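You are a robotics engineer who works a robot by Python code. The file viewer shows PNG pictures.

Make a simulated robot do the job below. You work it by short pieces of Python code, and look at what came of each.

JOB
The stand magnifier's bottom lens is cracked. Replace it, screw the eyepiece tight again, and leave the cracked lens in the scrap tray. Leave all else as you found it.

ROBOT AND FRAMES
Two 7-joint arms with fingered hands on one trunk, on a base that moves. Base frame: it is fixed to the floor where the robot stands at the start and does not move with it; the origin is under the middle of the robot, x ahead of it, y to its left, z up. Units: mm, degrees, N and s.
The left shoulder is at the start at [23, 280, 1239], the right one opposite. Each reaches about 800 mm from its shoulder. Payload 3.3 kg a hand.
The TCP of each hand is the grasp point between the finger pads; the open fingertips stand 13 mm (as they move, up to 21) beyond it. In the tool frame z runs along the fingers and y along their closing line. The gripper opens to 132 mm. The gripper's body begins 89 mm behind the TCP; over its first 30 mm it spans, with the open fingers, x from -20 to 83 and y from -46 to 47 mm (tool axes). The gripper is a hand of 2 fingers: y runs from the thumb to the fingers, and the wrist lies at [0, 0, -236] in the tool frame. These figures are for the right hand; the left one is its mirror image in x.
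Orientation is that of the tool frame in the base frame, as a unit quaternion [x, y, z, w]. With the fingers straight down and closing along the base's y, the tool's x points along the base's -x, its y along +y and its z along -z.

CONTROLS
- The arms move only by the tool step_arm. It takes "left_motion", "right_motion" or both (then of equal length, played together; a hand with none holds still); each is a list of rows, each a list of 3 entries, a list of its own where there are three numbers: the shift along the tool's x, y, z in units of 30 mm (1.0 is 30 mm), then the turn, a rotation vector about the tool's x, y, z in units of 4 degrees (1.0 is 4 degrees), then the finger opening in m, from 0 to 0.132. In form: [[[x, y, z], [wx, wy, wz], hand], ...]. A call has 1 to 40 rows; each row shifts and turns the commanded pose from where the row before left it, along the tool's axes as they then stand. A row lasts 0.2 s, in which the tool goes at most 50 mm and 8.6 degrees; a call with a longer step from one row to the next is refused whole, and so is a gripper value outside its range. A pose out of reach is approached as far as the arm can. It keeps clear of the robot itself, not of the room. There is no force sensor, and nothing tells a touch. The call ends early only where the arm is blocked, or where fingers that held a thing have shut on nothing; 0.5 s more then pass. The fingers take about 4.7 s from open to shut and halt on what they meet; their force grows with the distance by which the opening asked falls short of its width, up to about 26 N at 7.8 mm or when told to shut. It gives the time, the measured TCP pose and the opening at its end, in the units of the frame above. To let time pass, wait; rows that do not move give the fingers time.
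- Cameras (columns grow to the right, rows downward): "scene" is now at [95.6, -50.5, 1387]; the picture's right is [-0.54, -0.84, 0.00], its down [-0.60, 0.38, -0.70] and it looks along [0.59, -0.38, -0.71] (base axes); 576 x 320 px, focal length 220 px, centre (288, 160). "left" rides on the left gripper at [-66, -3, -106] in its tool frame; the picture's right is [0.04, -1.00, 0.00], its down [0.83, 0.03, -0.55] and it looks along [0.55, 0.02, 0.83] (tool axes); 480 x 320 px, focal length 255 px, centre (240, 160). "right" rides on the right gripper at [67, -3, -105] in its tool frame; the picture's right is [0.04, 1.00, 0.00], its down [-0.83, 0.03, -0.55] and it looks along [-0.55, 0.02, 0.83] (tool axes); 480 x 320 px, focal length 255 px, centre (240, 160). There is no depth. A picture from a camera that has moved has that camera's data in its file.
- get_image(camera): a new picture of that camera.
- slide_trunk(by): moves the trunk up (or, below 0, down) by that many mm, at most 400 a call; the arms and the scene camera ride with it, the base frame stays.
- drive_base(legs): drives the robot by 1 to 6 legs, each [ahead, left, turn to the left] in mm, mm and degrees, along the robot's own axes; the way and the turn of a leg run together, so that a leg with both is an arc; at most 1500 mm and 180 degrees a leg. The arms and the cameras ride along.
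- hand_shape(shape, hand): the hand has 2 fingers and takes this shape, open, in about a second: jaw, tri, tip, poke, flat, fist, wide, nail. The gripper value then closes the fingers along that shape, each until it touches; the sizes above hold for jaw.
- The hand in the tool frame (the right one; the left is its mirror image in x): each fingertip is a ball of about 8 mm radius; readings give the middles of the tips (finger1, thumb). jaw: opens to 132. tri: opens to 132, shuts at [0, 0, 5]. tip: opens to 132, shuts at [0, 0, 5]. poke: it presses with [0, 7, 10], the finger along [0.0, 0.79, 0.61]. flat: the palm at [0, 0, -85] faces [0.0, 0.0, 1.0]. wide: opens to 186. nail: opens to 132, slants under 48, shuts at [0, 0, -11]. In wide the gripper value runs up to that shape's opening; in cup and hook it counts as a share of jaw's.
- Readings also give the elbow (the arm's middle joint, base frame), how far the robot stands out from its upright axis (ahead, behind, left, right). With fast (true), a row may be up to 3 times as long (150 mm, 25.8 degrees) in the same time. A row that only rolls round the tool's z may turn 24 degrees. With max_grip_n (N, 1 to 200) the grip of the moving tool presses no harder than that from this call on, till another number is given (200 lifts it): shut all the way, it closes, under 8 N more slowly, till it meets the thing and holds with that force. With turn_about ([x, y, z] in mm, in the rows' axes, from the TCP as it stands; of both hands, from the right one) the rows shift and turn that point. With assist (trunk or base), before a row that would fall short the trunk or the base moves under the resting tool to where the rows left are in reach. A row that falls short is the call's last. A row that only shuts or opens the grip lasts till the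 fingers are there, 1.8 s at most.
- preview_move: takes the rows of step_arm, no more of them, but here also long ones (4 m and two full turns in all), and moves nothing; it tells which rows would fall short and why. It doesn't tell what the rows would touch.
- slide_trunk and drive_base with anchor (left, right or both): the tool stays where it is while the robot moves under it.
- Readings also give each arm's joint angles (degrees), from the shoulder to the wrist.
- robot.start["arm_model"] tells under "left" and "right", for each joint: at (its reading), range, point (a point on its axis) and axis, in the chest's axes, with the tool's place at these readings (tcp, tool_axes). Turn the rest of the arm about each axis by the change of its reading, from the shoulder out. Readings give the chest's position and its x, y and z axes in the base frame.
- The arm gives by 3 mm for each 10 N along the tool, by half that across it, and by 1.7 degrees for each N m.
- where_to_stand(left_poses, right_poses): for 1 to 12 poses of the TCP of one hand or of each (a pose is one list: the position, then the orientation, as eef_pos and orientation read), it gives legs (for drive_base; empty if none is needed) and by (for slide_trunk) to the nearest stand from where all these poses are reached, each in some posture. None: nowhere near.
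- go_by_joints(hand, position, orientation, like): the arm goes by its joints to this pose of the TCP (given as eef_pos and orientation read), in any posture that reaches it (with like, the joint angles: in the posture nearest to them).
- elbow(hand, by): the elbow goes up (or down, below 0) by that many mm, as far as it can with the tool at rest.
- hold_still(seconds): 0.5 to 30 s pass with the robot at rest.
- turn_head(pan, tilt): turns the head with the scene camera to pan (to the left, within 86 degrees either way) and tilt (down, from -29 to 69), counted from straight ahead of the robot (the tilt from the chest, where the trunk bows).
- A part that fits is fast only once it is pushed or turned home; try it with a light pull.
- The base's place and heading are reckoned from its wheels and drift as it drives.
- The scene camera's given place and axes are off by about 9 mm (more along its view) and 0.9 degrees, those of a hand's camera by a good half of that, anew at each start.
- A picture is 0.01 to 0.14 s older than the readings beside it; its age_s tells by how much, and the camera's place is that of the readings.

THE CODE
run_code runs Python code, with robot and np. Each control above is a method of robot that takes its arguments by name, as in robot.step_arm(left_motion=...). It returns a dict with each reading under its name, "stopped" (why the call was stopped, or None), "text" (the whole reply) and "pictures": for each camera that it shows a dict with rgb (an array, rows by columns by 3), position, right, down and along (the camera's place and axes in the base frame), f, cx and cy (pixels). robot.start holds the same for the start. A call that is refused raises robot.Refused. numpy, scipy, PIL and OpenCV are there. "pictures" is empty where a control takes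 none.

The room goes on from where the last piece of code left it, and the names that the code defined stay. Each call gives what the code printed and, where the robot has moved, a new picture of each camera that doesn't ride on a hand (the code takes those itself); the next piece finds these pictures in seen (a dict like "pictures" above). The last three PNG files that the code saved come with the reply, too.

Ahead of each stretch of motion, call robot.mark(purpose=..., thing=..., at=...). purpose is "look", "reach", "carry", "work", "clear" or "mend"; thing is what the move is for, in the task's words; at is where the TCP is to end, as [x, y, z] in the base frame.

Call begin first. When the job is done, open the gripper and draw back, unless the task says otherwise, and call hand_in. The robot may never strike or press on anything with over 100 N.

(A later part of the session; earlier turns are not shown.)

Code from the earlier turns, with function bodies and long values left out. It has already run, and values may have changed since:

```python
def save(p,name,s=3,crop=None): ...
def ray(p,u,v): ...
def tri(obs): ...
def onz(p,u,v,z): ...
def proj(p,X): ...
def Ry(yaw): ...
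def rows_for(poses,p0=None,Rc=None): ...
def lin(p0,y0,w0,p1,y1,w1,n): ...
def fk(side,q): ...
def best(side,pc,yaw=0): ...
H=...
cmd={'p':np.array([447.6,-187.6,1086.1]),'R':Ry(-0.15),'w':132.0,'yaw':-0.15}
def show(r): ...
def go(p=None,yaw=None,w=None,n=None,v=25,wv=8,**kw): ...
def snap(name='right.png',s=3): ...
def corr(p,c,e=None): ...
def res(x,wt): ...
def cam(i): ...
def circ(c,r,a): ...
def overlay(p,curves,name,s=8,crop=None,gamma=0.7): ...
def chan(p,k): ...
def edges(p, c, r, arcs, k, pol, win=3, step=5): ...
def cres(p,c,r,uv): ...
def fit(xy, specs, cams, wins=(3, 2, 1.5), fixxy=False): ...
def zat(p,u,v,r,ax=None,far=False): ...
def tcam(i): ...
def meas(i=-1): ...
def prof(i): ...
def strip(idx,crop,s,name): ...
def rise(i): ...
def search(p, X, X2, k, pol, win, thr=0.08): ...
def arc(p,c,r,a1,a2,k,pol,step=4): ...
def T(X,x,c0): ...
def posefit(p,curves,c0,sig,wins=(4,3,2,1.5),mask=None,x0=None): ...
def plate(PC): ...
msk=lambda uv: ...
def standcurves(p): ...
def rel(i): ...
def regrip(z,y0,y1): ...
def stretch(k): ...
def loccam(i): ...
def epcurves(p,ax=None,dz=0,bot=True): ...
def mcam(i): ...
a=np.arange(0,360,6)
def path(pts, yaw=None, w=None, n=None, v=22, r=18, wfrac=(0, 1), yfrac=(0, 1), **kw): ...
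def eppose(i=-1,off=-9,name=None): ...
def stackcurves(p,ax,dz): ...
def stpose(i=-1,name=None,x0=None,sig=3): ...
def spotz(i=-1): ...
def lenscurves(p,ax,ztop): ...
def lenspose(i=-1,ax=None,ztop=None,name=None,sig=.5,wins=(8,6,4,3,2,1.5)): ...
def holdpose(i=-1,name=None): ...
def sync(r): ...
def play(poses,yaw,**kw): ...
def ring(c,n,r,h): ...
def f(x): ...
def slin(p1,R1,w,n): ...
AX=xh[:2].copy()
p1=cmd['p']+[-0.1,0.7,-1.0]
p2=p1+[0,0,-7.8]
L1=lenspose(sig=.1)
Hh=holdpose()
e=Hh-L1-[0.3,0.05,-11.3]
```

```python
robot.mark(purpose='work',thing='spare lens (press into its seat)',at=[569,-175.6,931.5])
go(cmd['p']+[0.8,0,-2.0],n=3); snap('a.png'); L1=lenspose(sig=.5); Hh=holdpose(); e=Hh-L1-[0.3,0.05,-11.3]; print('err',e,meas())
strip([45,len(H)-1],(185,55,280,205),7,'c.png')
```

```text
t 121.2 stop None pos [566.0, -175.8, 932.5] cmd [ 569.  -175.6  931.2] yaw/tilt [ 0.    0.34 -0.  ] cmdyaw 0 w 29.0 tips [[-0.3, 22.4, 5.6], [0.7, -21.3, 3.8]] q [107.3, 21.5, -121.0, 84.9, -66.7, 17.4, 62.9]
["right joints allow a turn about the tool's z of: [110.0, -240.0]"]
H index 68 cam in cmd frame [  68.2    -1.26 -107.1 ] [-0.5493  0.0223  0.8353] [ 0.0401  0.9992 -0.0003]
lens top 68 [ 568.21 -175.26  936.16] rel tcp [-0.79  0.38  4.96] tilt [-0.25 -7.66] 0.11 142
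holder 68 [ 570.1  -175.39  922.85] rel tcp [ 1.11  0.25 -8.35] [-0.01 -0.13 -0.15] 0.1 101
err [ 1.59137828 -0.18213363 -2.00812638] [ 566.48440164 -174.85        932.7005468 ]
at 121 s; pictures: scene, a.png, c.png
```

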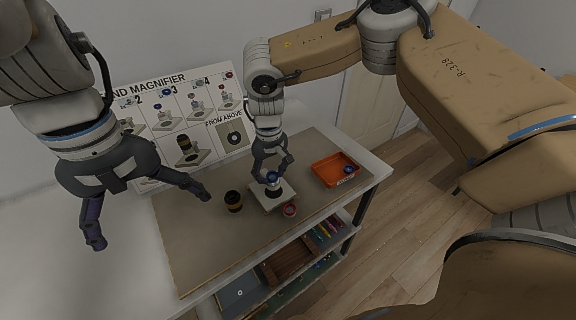

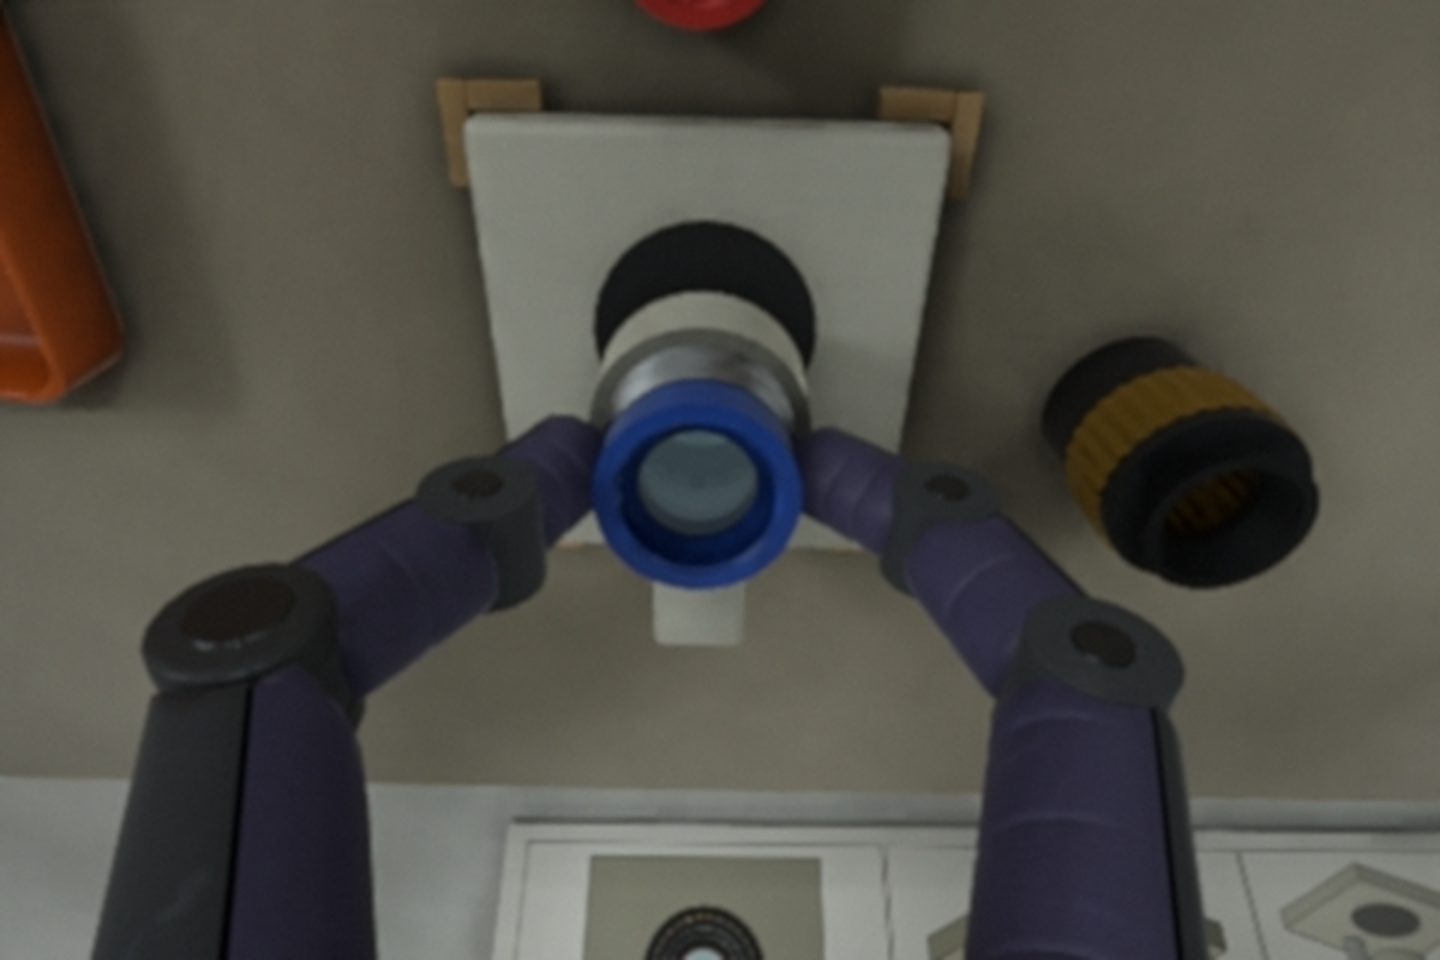

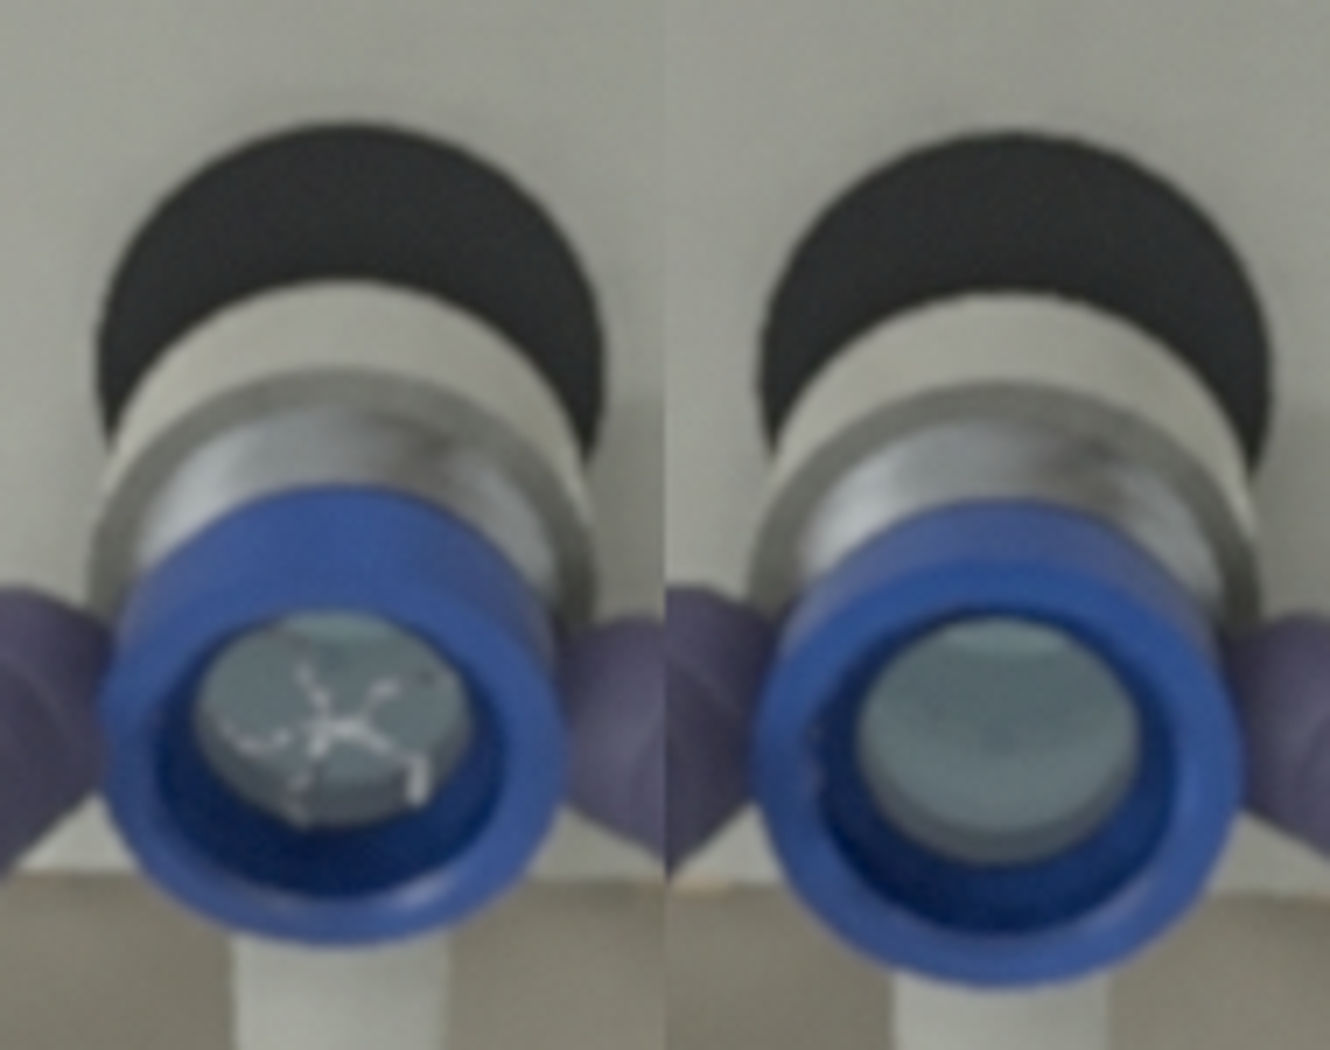

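```python
p=tcam(59)
xc=fit(AX,[('spot',864.1,26.6,[(-100,100)],'g',1,2,.05),('hb',892.8,21.14,[(-55,55)],'g',-1,2,.05),('ht',912.9,20.92,[(-55,55)],'g',1,2,.05),('bore',923.5,12.3,[(-110,110)],'g',1,.3,2),('collar',923.5,16.5,[(-30,20)],'g',-1,.3,2)],[p],wins=(5,3,2))
overlay(p,[circ(np.r_[xc[:2],xc[2+2*j]],xc[3+2*j],a) for j in range(5)],'a.png',10)
def lenscurves2(p,ax,zt,G):
    return [arc(p,[*ax,zt-11.3],16.55,-66,66,'b',-1,2),arc(p,[*ax,zt],16.55,100,260,'b',-1,2),arc(p,[*ax,zt],G[0],-110,110,'g',1,2),arc(p,[*ax,zt+G[1]],G[2],70,290,'g',-1,2)]
xg=fit([513.3,-29.5],[('bot',858.9,16.55,[(-66,66)],'b',-1,.01,.01),('top',870.2,16.55,[(100,260)],'b',-1,.01,.01),('in',870.2,12.5,[(-110,110)],'g',1,.01,2),('gl',862,10,[(70,290)],'g',-1,5,2)],[tcam(63)],wins=(3,2,2))
G=(xg[7],xg[8]-870.2,xg[9]);print(G)
def lp2(i,x0=None,name=None):
    i=i%len(H);p=tcam(i);c0=H[i]['cp'].copy();cs=lenscurves2(p,c0[:2],c0[2],G)
    xe,e,n=posefit(p,cs,c0,[10,10,20,10,10,.01],wins=(3,2,2,1.5),x0=x0);print('lens',i,np.round(xe,2),round(e,2),n)
    if name: overlay(p,[T(c[0],xe,c0) for c in cs],name,10)
    return xe
lp2(44);lp2(45,[.8,.4,1,0,0,0]);lp2(64,[1,.4,2,0,0,0]);lp2(66,[1,.4,2,0,0,0]);lp2(67,[0,.5,3,0,-8,0]);lp2(68,[-.8,.4,5,0,-8,0],'b.png')
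Sx=robot.get_image(camera='scene')['pictures']['scene'];save(Sx,'c.png',16,(245,155,305,215))
```

```text
xy [ 567.91 -175.62] rms px 0.27 [('spot', 864.7, 26.56, 41), ('hb', 894.8, 21.14, 23), ('ht', 912.7, 20.91, 23), ('bore', 922.4, 12.94, 45), ('collar', 923.5, 16.67, 10)]
crop (178, 108, 271, 228) 10
xy [513.19 -29.56] rms px 0.52 [('bot', 858.9, 16.55, 26), ('top', 870.2, 16.55, 33), ('in', 870.2, 13.28, 39), ('gl', 863.6, 9.63, 45)]
(13.282295110956454, -6.642415712288994, 9.632934835289436)
lens 44 [-0.37  0.53  0.3   0.13 -1.49 -0.  ] 0.21 351
lens 45 [ 0.82  0.38  0.68 -1.05  0.25  0.  ] 0.22 321
lens 64 [ 1.13  0.48  1.78 -0.42 -0.5   0.  ] 0.18 342
lens 66 [ 1.23  0.46  1.38 -0.38 -0.8   0.  ] 0.21 344
lens 67 [-0.14  0.65  3.12 -1.09 -8.12 -0.  ] 0.21 332
lens 68 [-0.95  0.35  5.14 -0.79 -8.23 -0.  ] 0.18 323
crop (183, 111, 280, 211) 10
at 121 s; pictures: a.png, b.png, c.png
```

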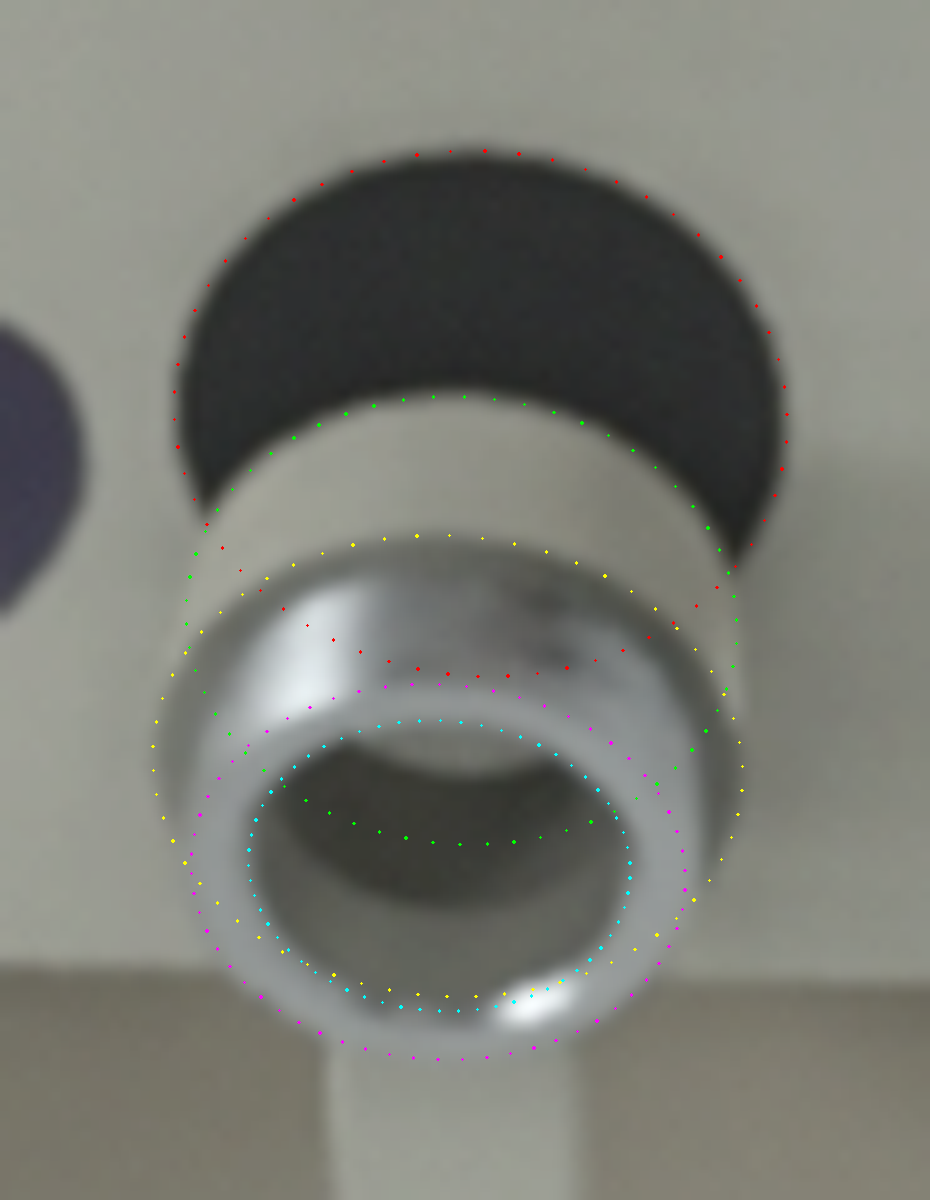

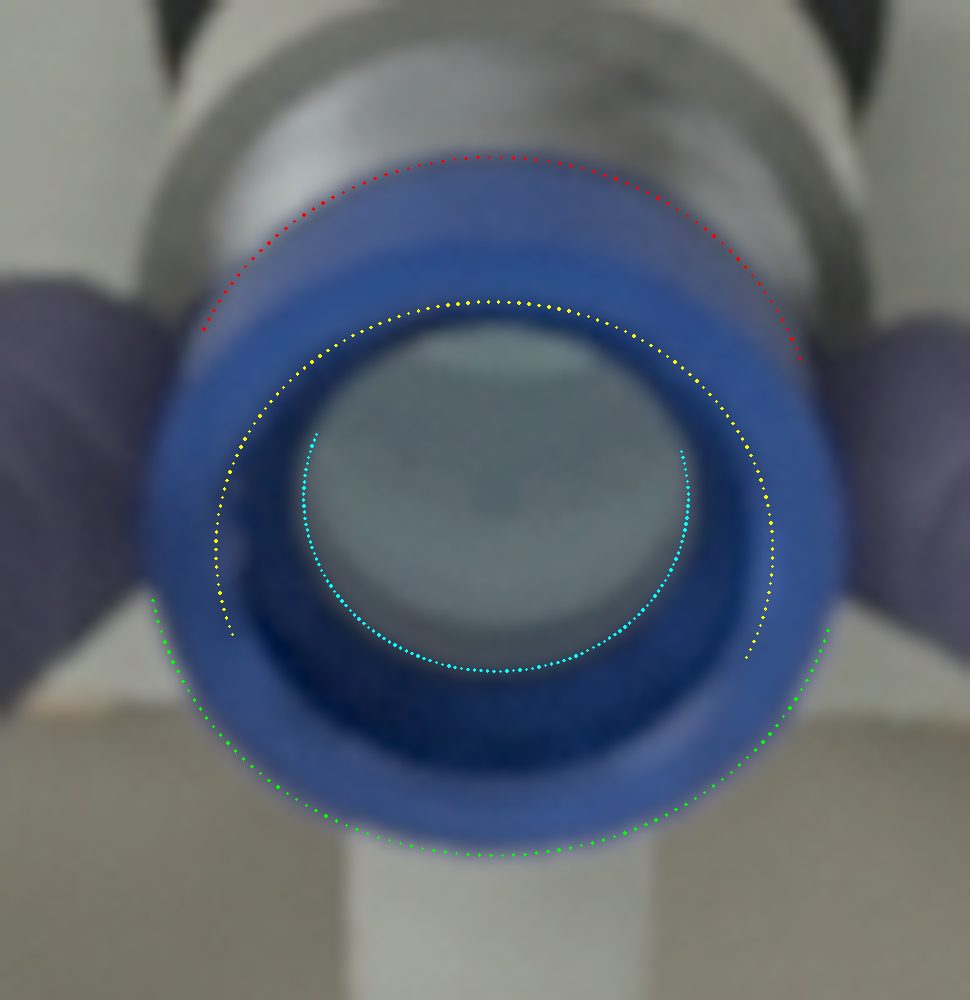

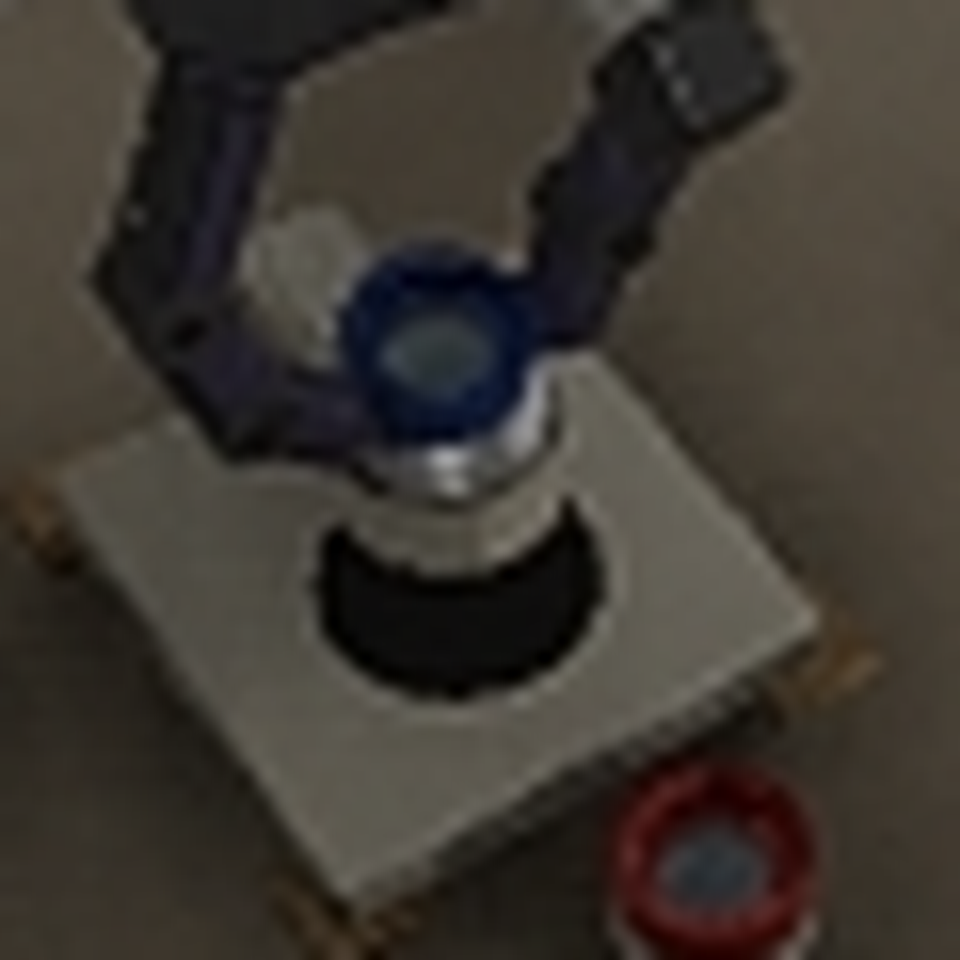

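```python
robot.mark(purpose='mend',thing='spare lens (leaning in its seat)',at=[569.5,-175.6,934])
p1=cmd['p']+[0,0,1.2]
play([(p1,Ry(0),0),(p1,Ry(0),46),(p1,Ry(0),46)],0); snap('a.png'); xe=lp2(-1,[0,.4,3,0,-4,0],'b.png'); L1=lenspose(sig=3); Hh=holdpose(); e=Hh-L1-[0.3,0.05,-11.3]; print('err',e,meas())
strip([44,len(H)-1],(185,55,280,205),7,'c.png')
```

```text
t 122.4 stop None pos [567.7, -174.1, 931.0] cmd [ 569.  -175.6  932.4] yaw/tilt [ 0.    0.11 -0.  ] cmdyaw 0 w 46.6 tips [[-0.1, 30.9, 5.0], [0.6, -31.5, 4.7]] q [107.2, 21.6, -121.0, 85.2, -66.5, 17.0, 63.2]
["right joints allow a turn about the tool's z of: [110.0, -240.0]"]
H index 69 cam in cmd frame [  66.     -1.86 -103.8 ] [-0.5514  0.0217  0.834 ] [ 0.0383  0.9993 -0.0007]
lens 69 [-2.08 -0.28  6.71  0.14 -7.35 -0.  ] 0.19 330
crop (181, 110, 280, 211) 10
lens top 69 [ 567.01 -175.69  938.99] rel tcp [-1.99 -0.05  6.59] tilt [-0.99 -7.09] 0.1 141
holder 69 [ 568.72 -175.9   926.04] rel tcp [-0.28 -0.26 -6.36] [-0.06 -0.07 -0.13] 0.1 101
err [ 1.41244478 -0.26197115 -1.65465604] [ 568.64493331 -174.3         931.03330507]
at 122 s; pictures: scene, a.png, b.png, c.png
```

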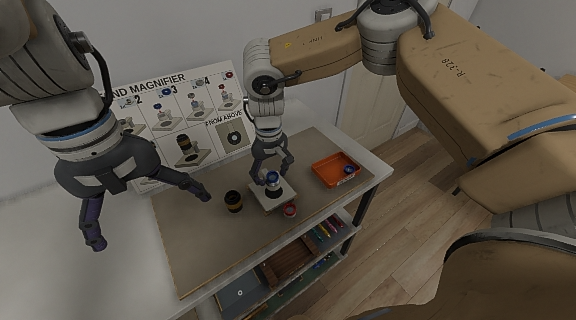

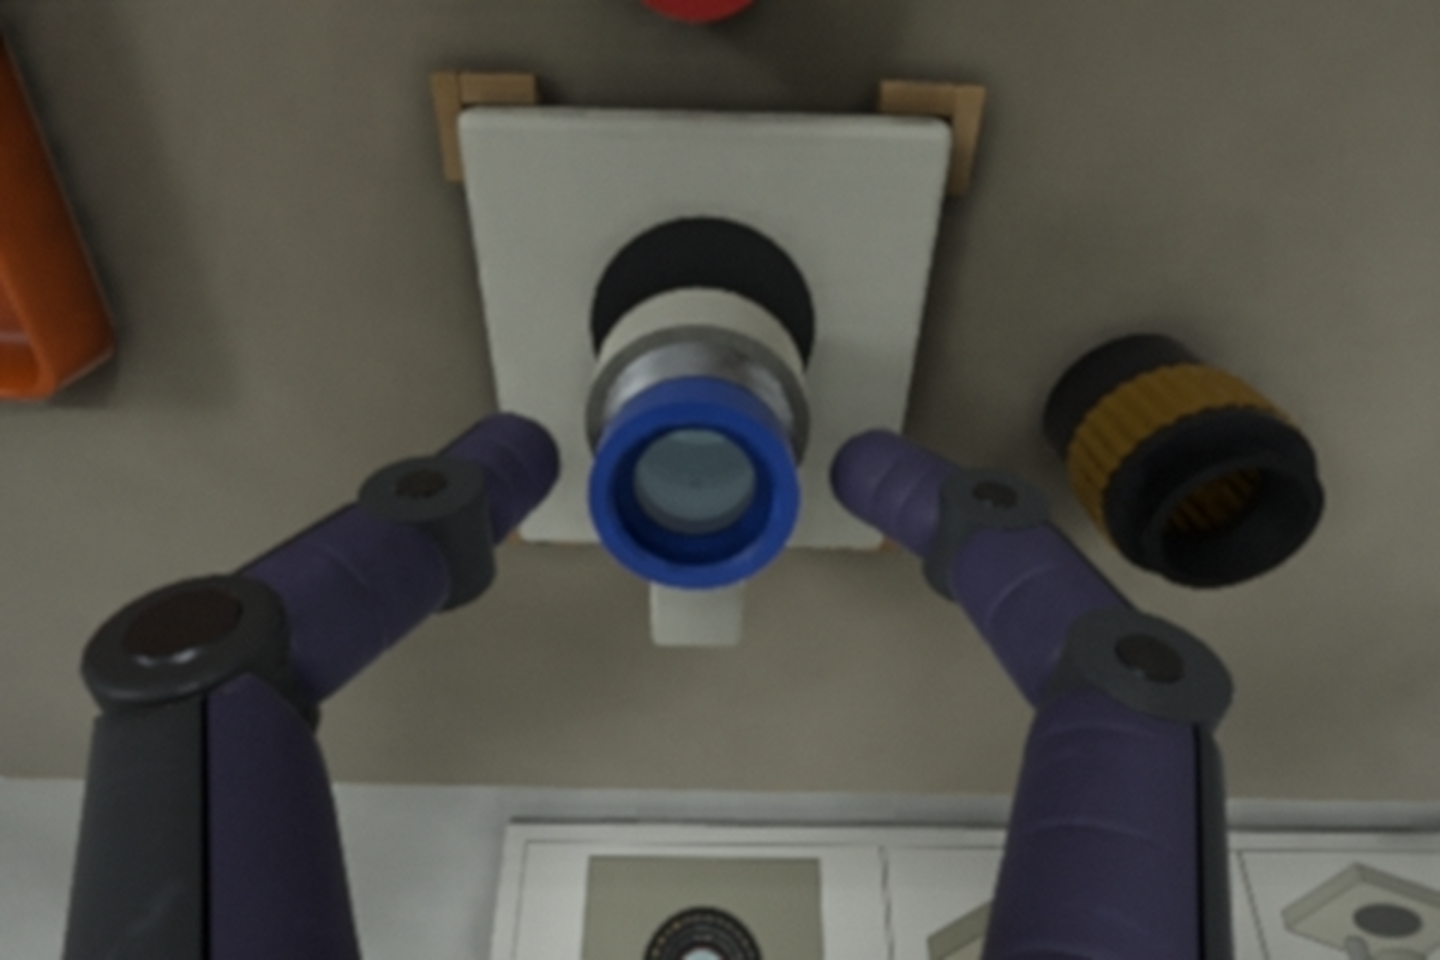

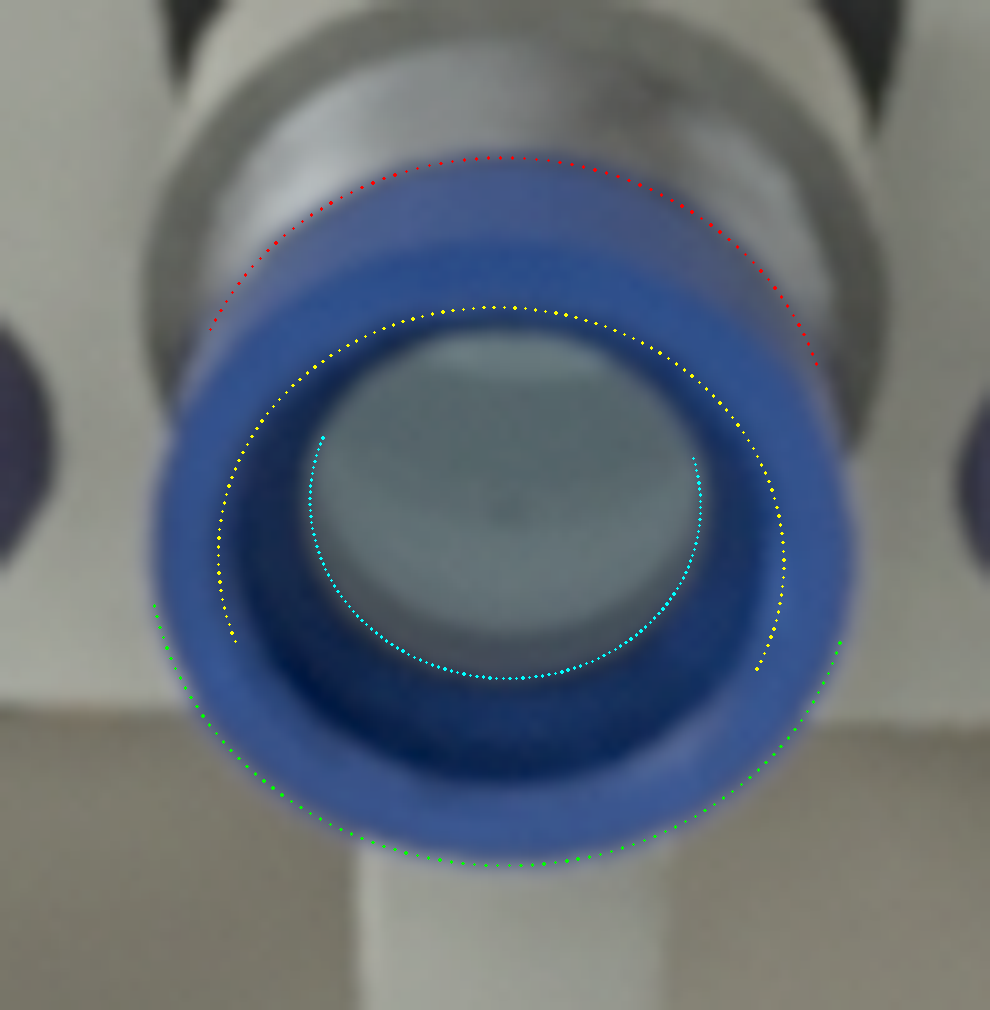

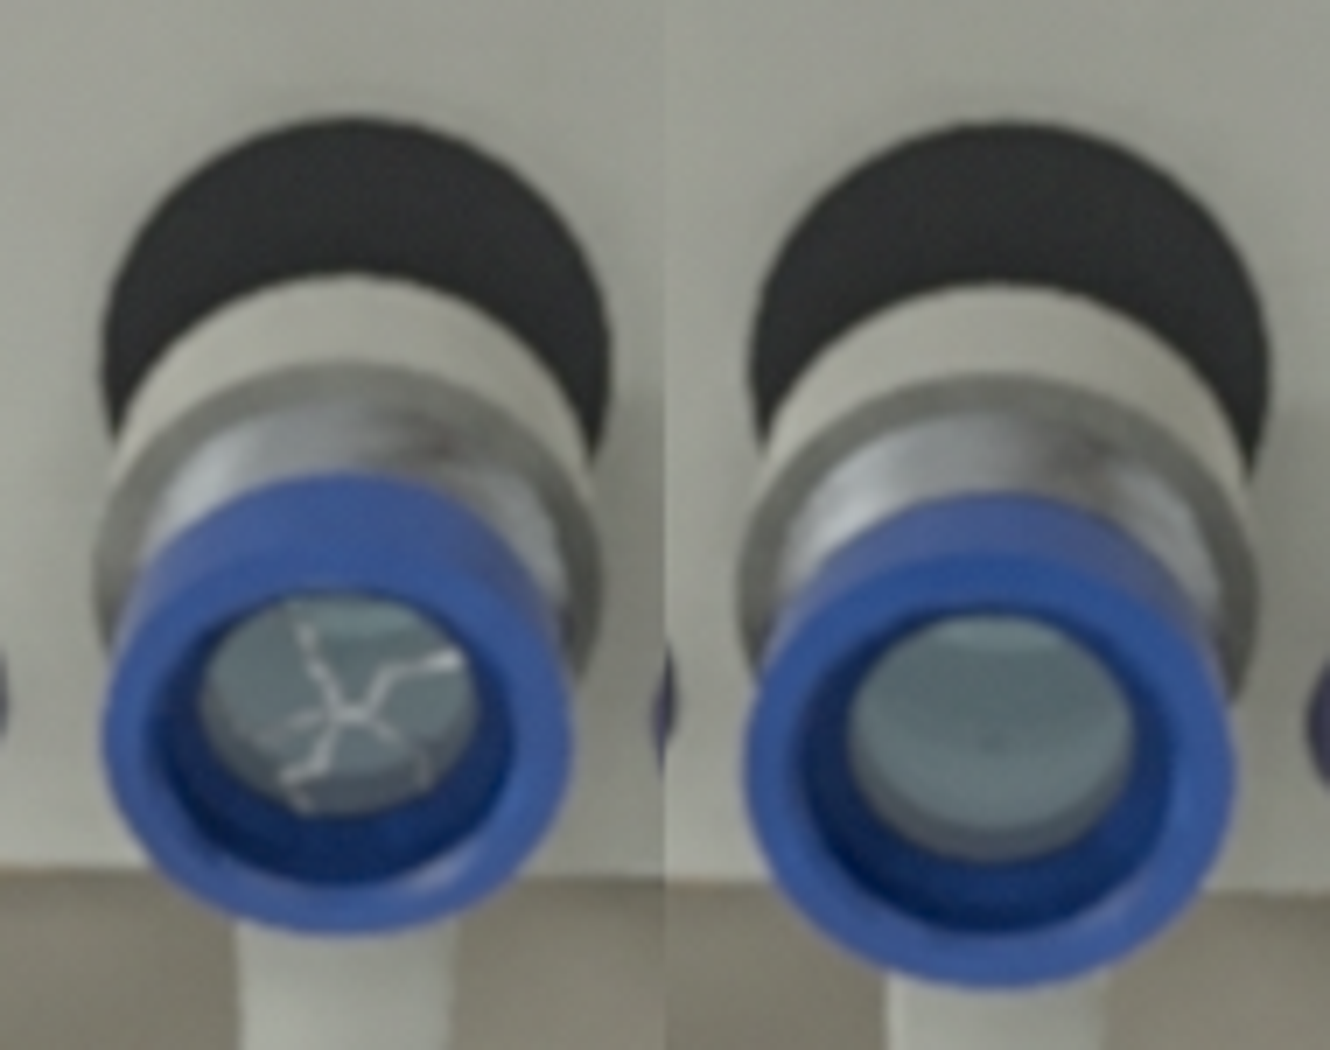

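```python
go([567.7,-176.0,938.0],None,40,n=2); snap('a.png'); xe=lp2(-1,[-.7,.3,1,0,-7,0])
go(cmd['p']+[0.6*(xe[0]+0.5),0.6*(xe[1]-0.4),0],None,0,n=1); snap('a.png'); xe=lp2(-1,xe); Hh=holdpose()
go(cmd['p']+[0,0,-3.0],30,0,n=5); snap('a.png'); xe=lp2(-1,[0,.4,1.5,0,-3,0],'b.png'); L1=lenspose(sig=3); Hh=holdpose(); e=Hh-L1-[0.3,0.05,-11.3]; print('err',e,meas())
strip([45,len(H)-1],(185,55,280,205),7,'c.png')
```

```text
t 123.3 stop None pos [567.5, -175.8, 935.1] cmd [ 567.7 -176.   938. ] yaw/tilt [ 0.    0.11 -0.  ] cmdyaw 0 w 37.7 tips [[0.6, 27.5, 5.0], [0.1, -28.1, 4.9]] q [107.8, 21.8, -120.7, 85.8, -66.9, 17.3, 63.3]
["right joints allow a turn about the tool's z of: [110.0, -240.0]"]
H index 70 cam in cmd frame [  66.3   -1.8 -103. ] [-0.5505  0.0207  0.8346] [0.038  0.9993 0.0004]
lens 70 [-0.29 -0.47 -0.96 -0.46 -2.5  -0.  ] 0.21 341
t 124.5 stop None pos [567.8, -176.4, 936.9] cmd [ 567.8 -176.5  938. ] yaw/tilt [ 0.    0.11 -0.  ] cmdyaw 0 w 29.5 tips [[-0.3, 23.6, 5.2], [-0.9, -22.7, 4.9]] q [107.9, 21.8, -120.7, 85.6, -67.0, 17.4, 63.2]
["right joints allow a turn about the tool's z of: [110.0, -240.0]"]
H index 71 cam in cmd frame [  67.63   -1.98 -102.9 ] [-0.5507  0.0202  0.8345] [0.0382 0.9993 0.001 ]
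lens 71 [-0.17  1.01 -0.49 -3.11 -1.89  0.  ] 0.21 333
holder 71 [ 568.15 -176.43  925.99] rel tcp [  0.32   0.09 -12.01] [-0.03 -0.04 -0.1 ] 0.1 101
t 125.9 stop None pos [567.0, -176.2, 934.5] cmd [ 567.8 -176.5  935. ] yaw/tilt [29.91  0.25  0.05] cmdyaw 30 w 29.5 tips [[-0.3, 23.6, 5.2], [-0.9, -22.7, 4.9]] q [109.8, 21.0, -124.8, 86.5, -63.1, 19.2, 34.8]
["right joints allow a turn about the tool's z of: [140.0, -210.0]"]
H index 72 cam in cmd frame [  66.34   -3.25 -104.8 ] [-0.5514  0.0242  0.834 ] [ 0.0389  0.9992 -0.0033]
lens 72 [-0.7   0.38  0.65  0.71 -1.32 -0.  ] 0.2 339
crop (185, 107, 280, 204) 10
lens top 72 [ 567.3  -175.54  936.02] rel tcp [-0.52  0.98  1.02] tilt [-3.23  0.86] 0.1 148
holder 72 [ 568.2  -175.51  924.72] rel tcp [  0.37   1.01 -10.28] [-0.15 -0.07 -0.07] 0.1 101
err [ 0.59186417 -0.01773774 -0.00138912] [ 567.47413749 -176.34934332  934.54311841]
at 126 s; pictures: scene, a.png, b.png, c.png
```

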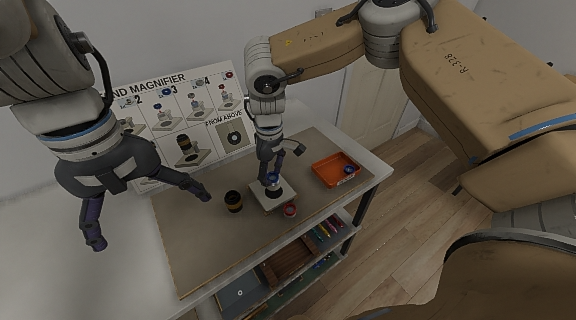

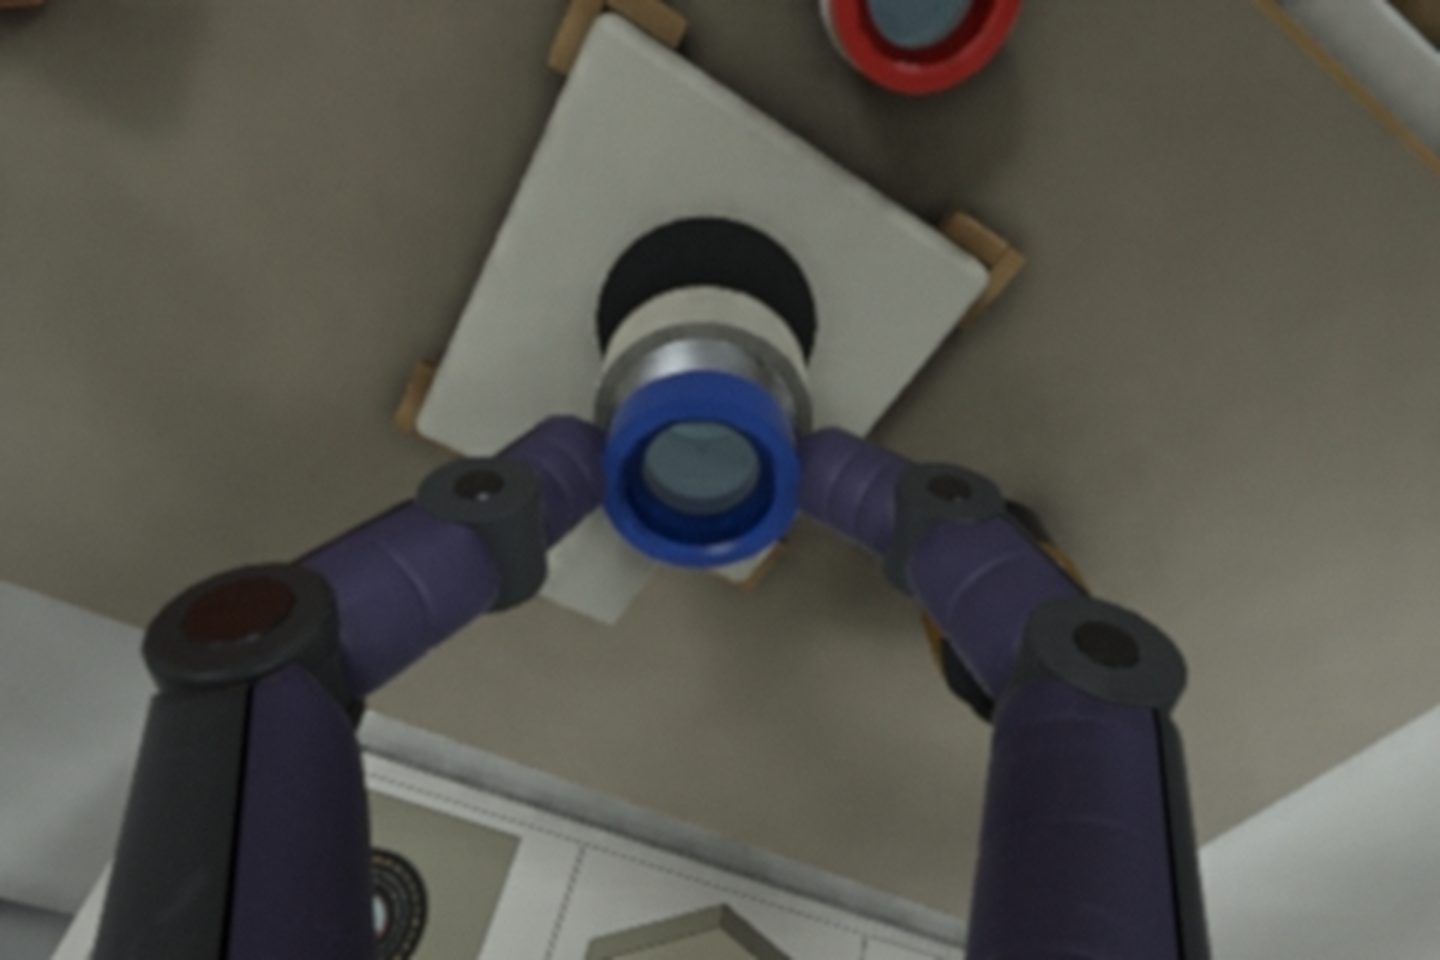

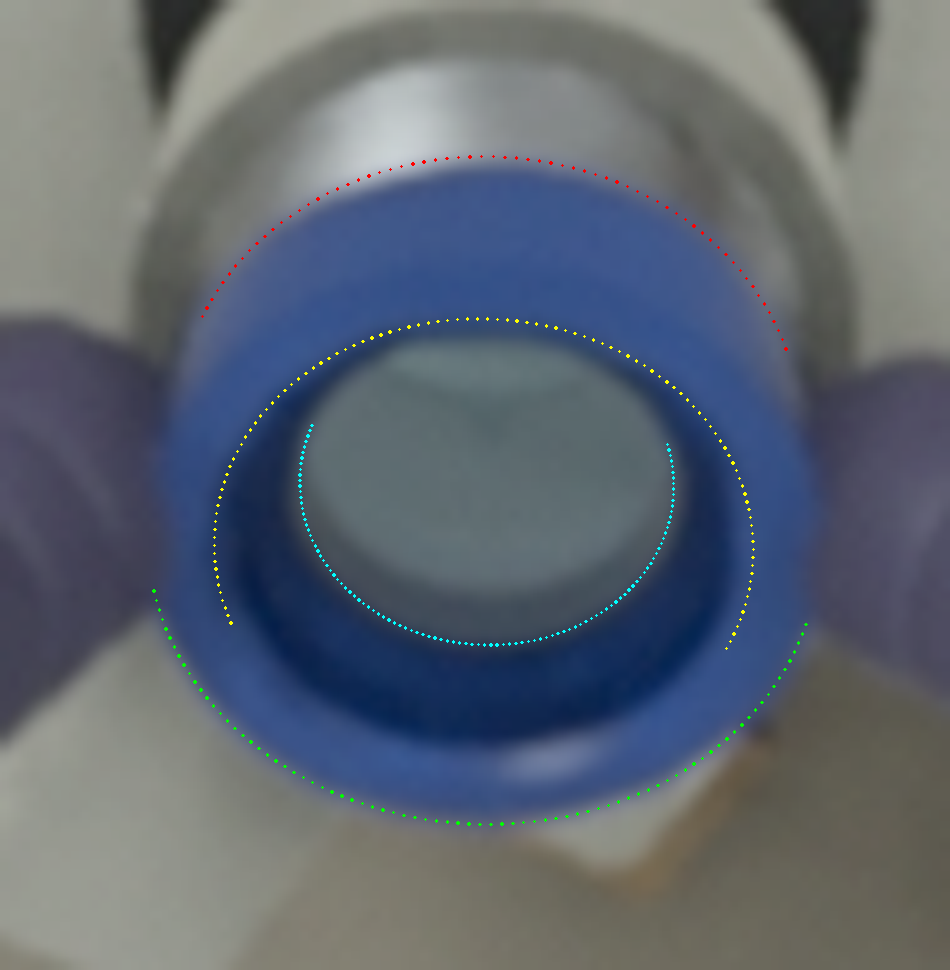

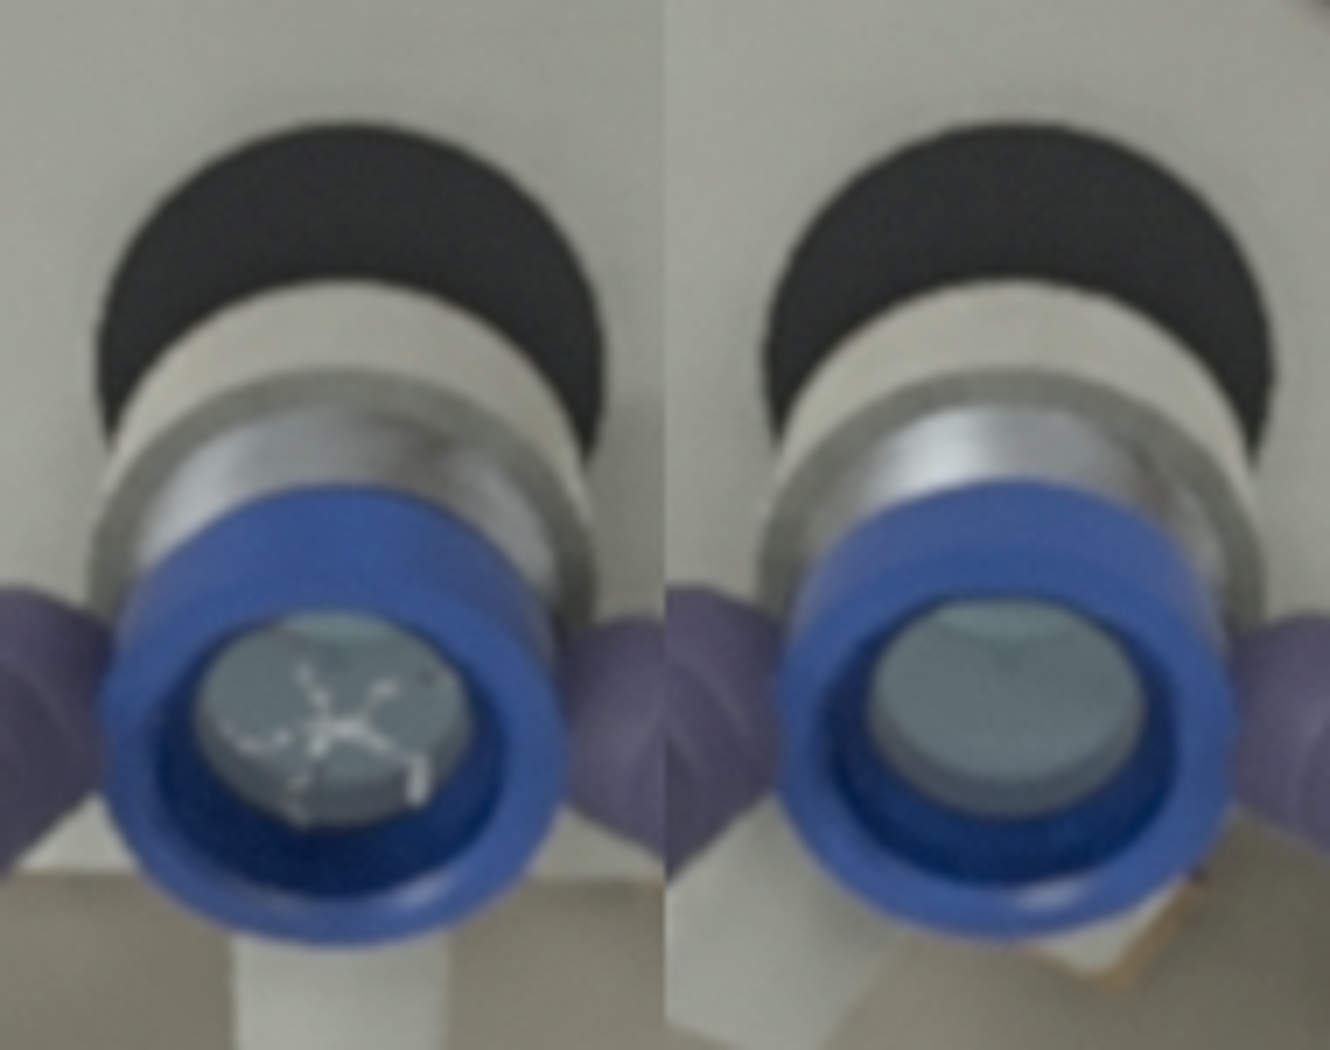

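```python
robot.mark(purpose='clear',thing='spare lens',at=[567.8,-176,955])
go(None,None,50,n=1); snap('c.png'); xe=lp2(-1,[0,.4,.6,0,0,0]); L1=lenspose(sig=.1); Hh=holdpose(); e=Hh-L1-[0.3,0.05,-11.3]; print('err',e,meas())
assert abs(e[2])<0.9 and np.abs(xe[3:5]).max()<3.5
PX=np.array([484.5,-177.8])
robot.mark(purpose='reach',thing='spacer with the top lens on it',at=[*PX,867])
path([[567.8,-176,962],[*PX,958],[*PX,896]],yaw=0,r=35,v=20,yfrac=(0.2,0.9)); snap('a.png'); print(meas())
p=tcam(len(H)-1);c0=np.r_[PX,862];cs=stackcurves(p,PX,-78)[:3]
xe,e,n=posefit(p,cs,c0,[10,10,20,.1,.1,.01],wins=(8,6,4,3,2,1.5));print(c0+xe[:3],e,n); SP=c0+xe[:3]
overlay(p,[T(c[0],xe,c0) for c in cs],'b.png',8);
```

```text
t 126.9 stop None pos [565.7, -175.8, 934.6] cmd [ 567.8 -176.5  935. ] yaw/tilt [29.8   0.25  0.05] cmdyaw 30 w 50.0 tips [[0.0, 32.9, 5.3], [0.3, -32.5, 4.5]] q [109.7, 21.0, -124.8, 86.6, -63.1, 19.1, 35.0]
["right joints allow a turn about the tool's z of: [140.0, -210.0]"]
H index 73 cam in cmd frame [  67.08   -2.93 -102.6 ] [-0.5504  0.0227  0.8345] [ 0.0362  0.9994 -0.0034]
lens 73 [-0.44  0.23  1.54  0.79 -1.13 -0.  ] 0.21 345
lens top 73 [ 567.74 -176.14  936.82] rel tcp [-0.09  0.38  1.82] tilt [-0.07  1.82] 0.1 147
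holder 73 [ 568.58 -175.58  925.17] rel tcp [ 0.76  0.94 -9.83] [-0.14 -0.07  0.14] 0.1 101
err [ 0.54031108  0.50178784 -0.35264223] [ 566.45877553 -176.25366219  933.49299046]
t 129.0 stop None pos [482.4, -178.3, 894.0] cmd [ 484.5 -177.8  896. ] yaw/tilt [-0.34  0.34  0.  ] cmdyaw 0 w 50.0 tips [[0.0, 32.9, 5.3], [0.3, -32.5, 4.5]] q [105.4, 29.5, -121.8, 110.3, -63.0, 3.9, 78.5]
["right joints allow a turn about the tool's z of: [100.0, -250.0]"]
H index 74 cam in cmd frame [  66.7   -3.5 -103.4] [-0.5469  0.0174  0.837 ] [0.0352 0.9994 0.0023]
[ 483.19280313 -178.49947841  894.00052159]
[ 486.8931269  -177.89627948  864.40739018] 0.10153054851724891 209
crop (187, 92, 276, 191) 8
at 129 s; pictures: scene, c.png, a.png, b.png
```

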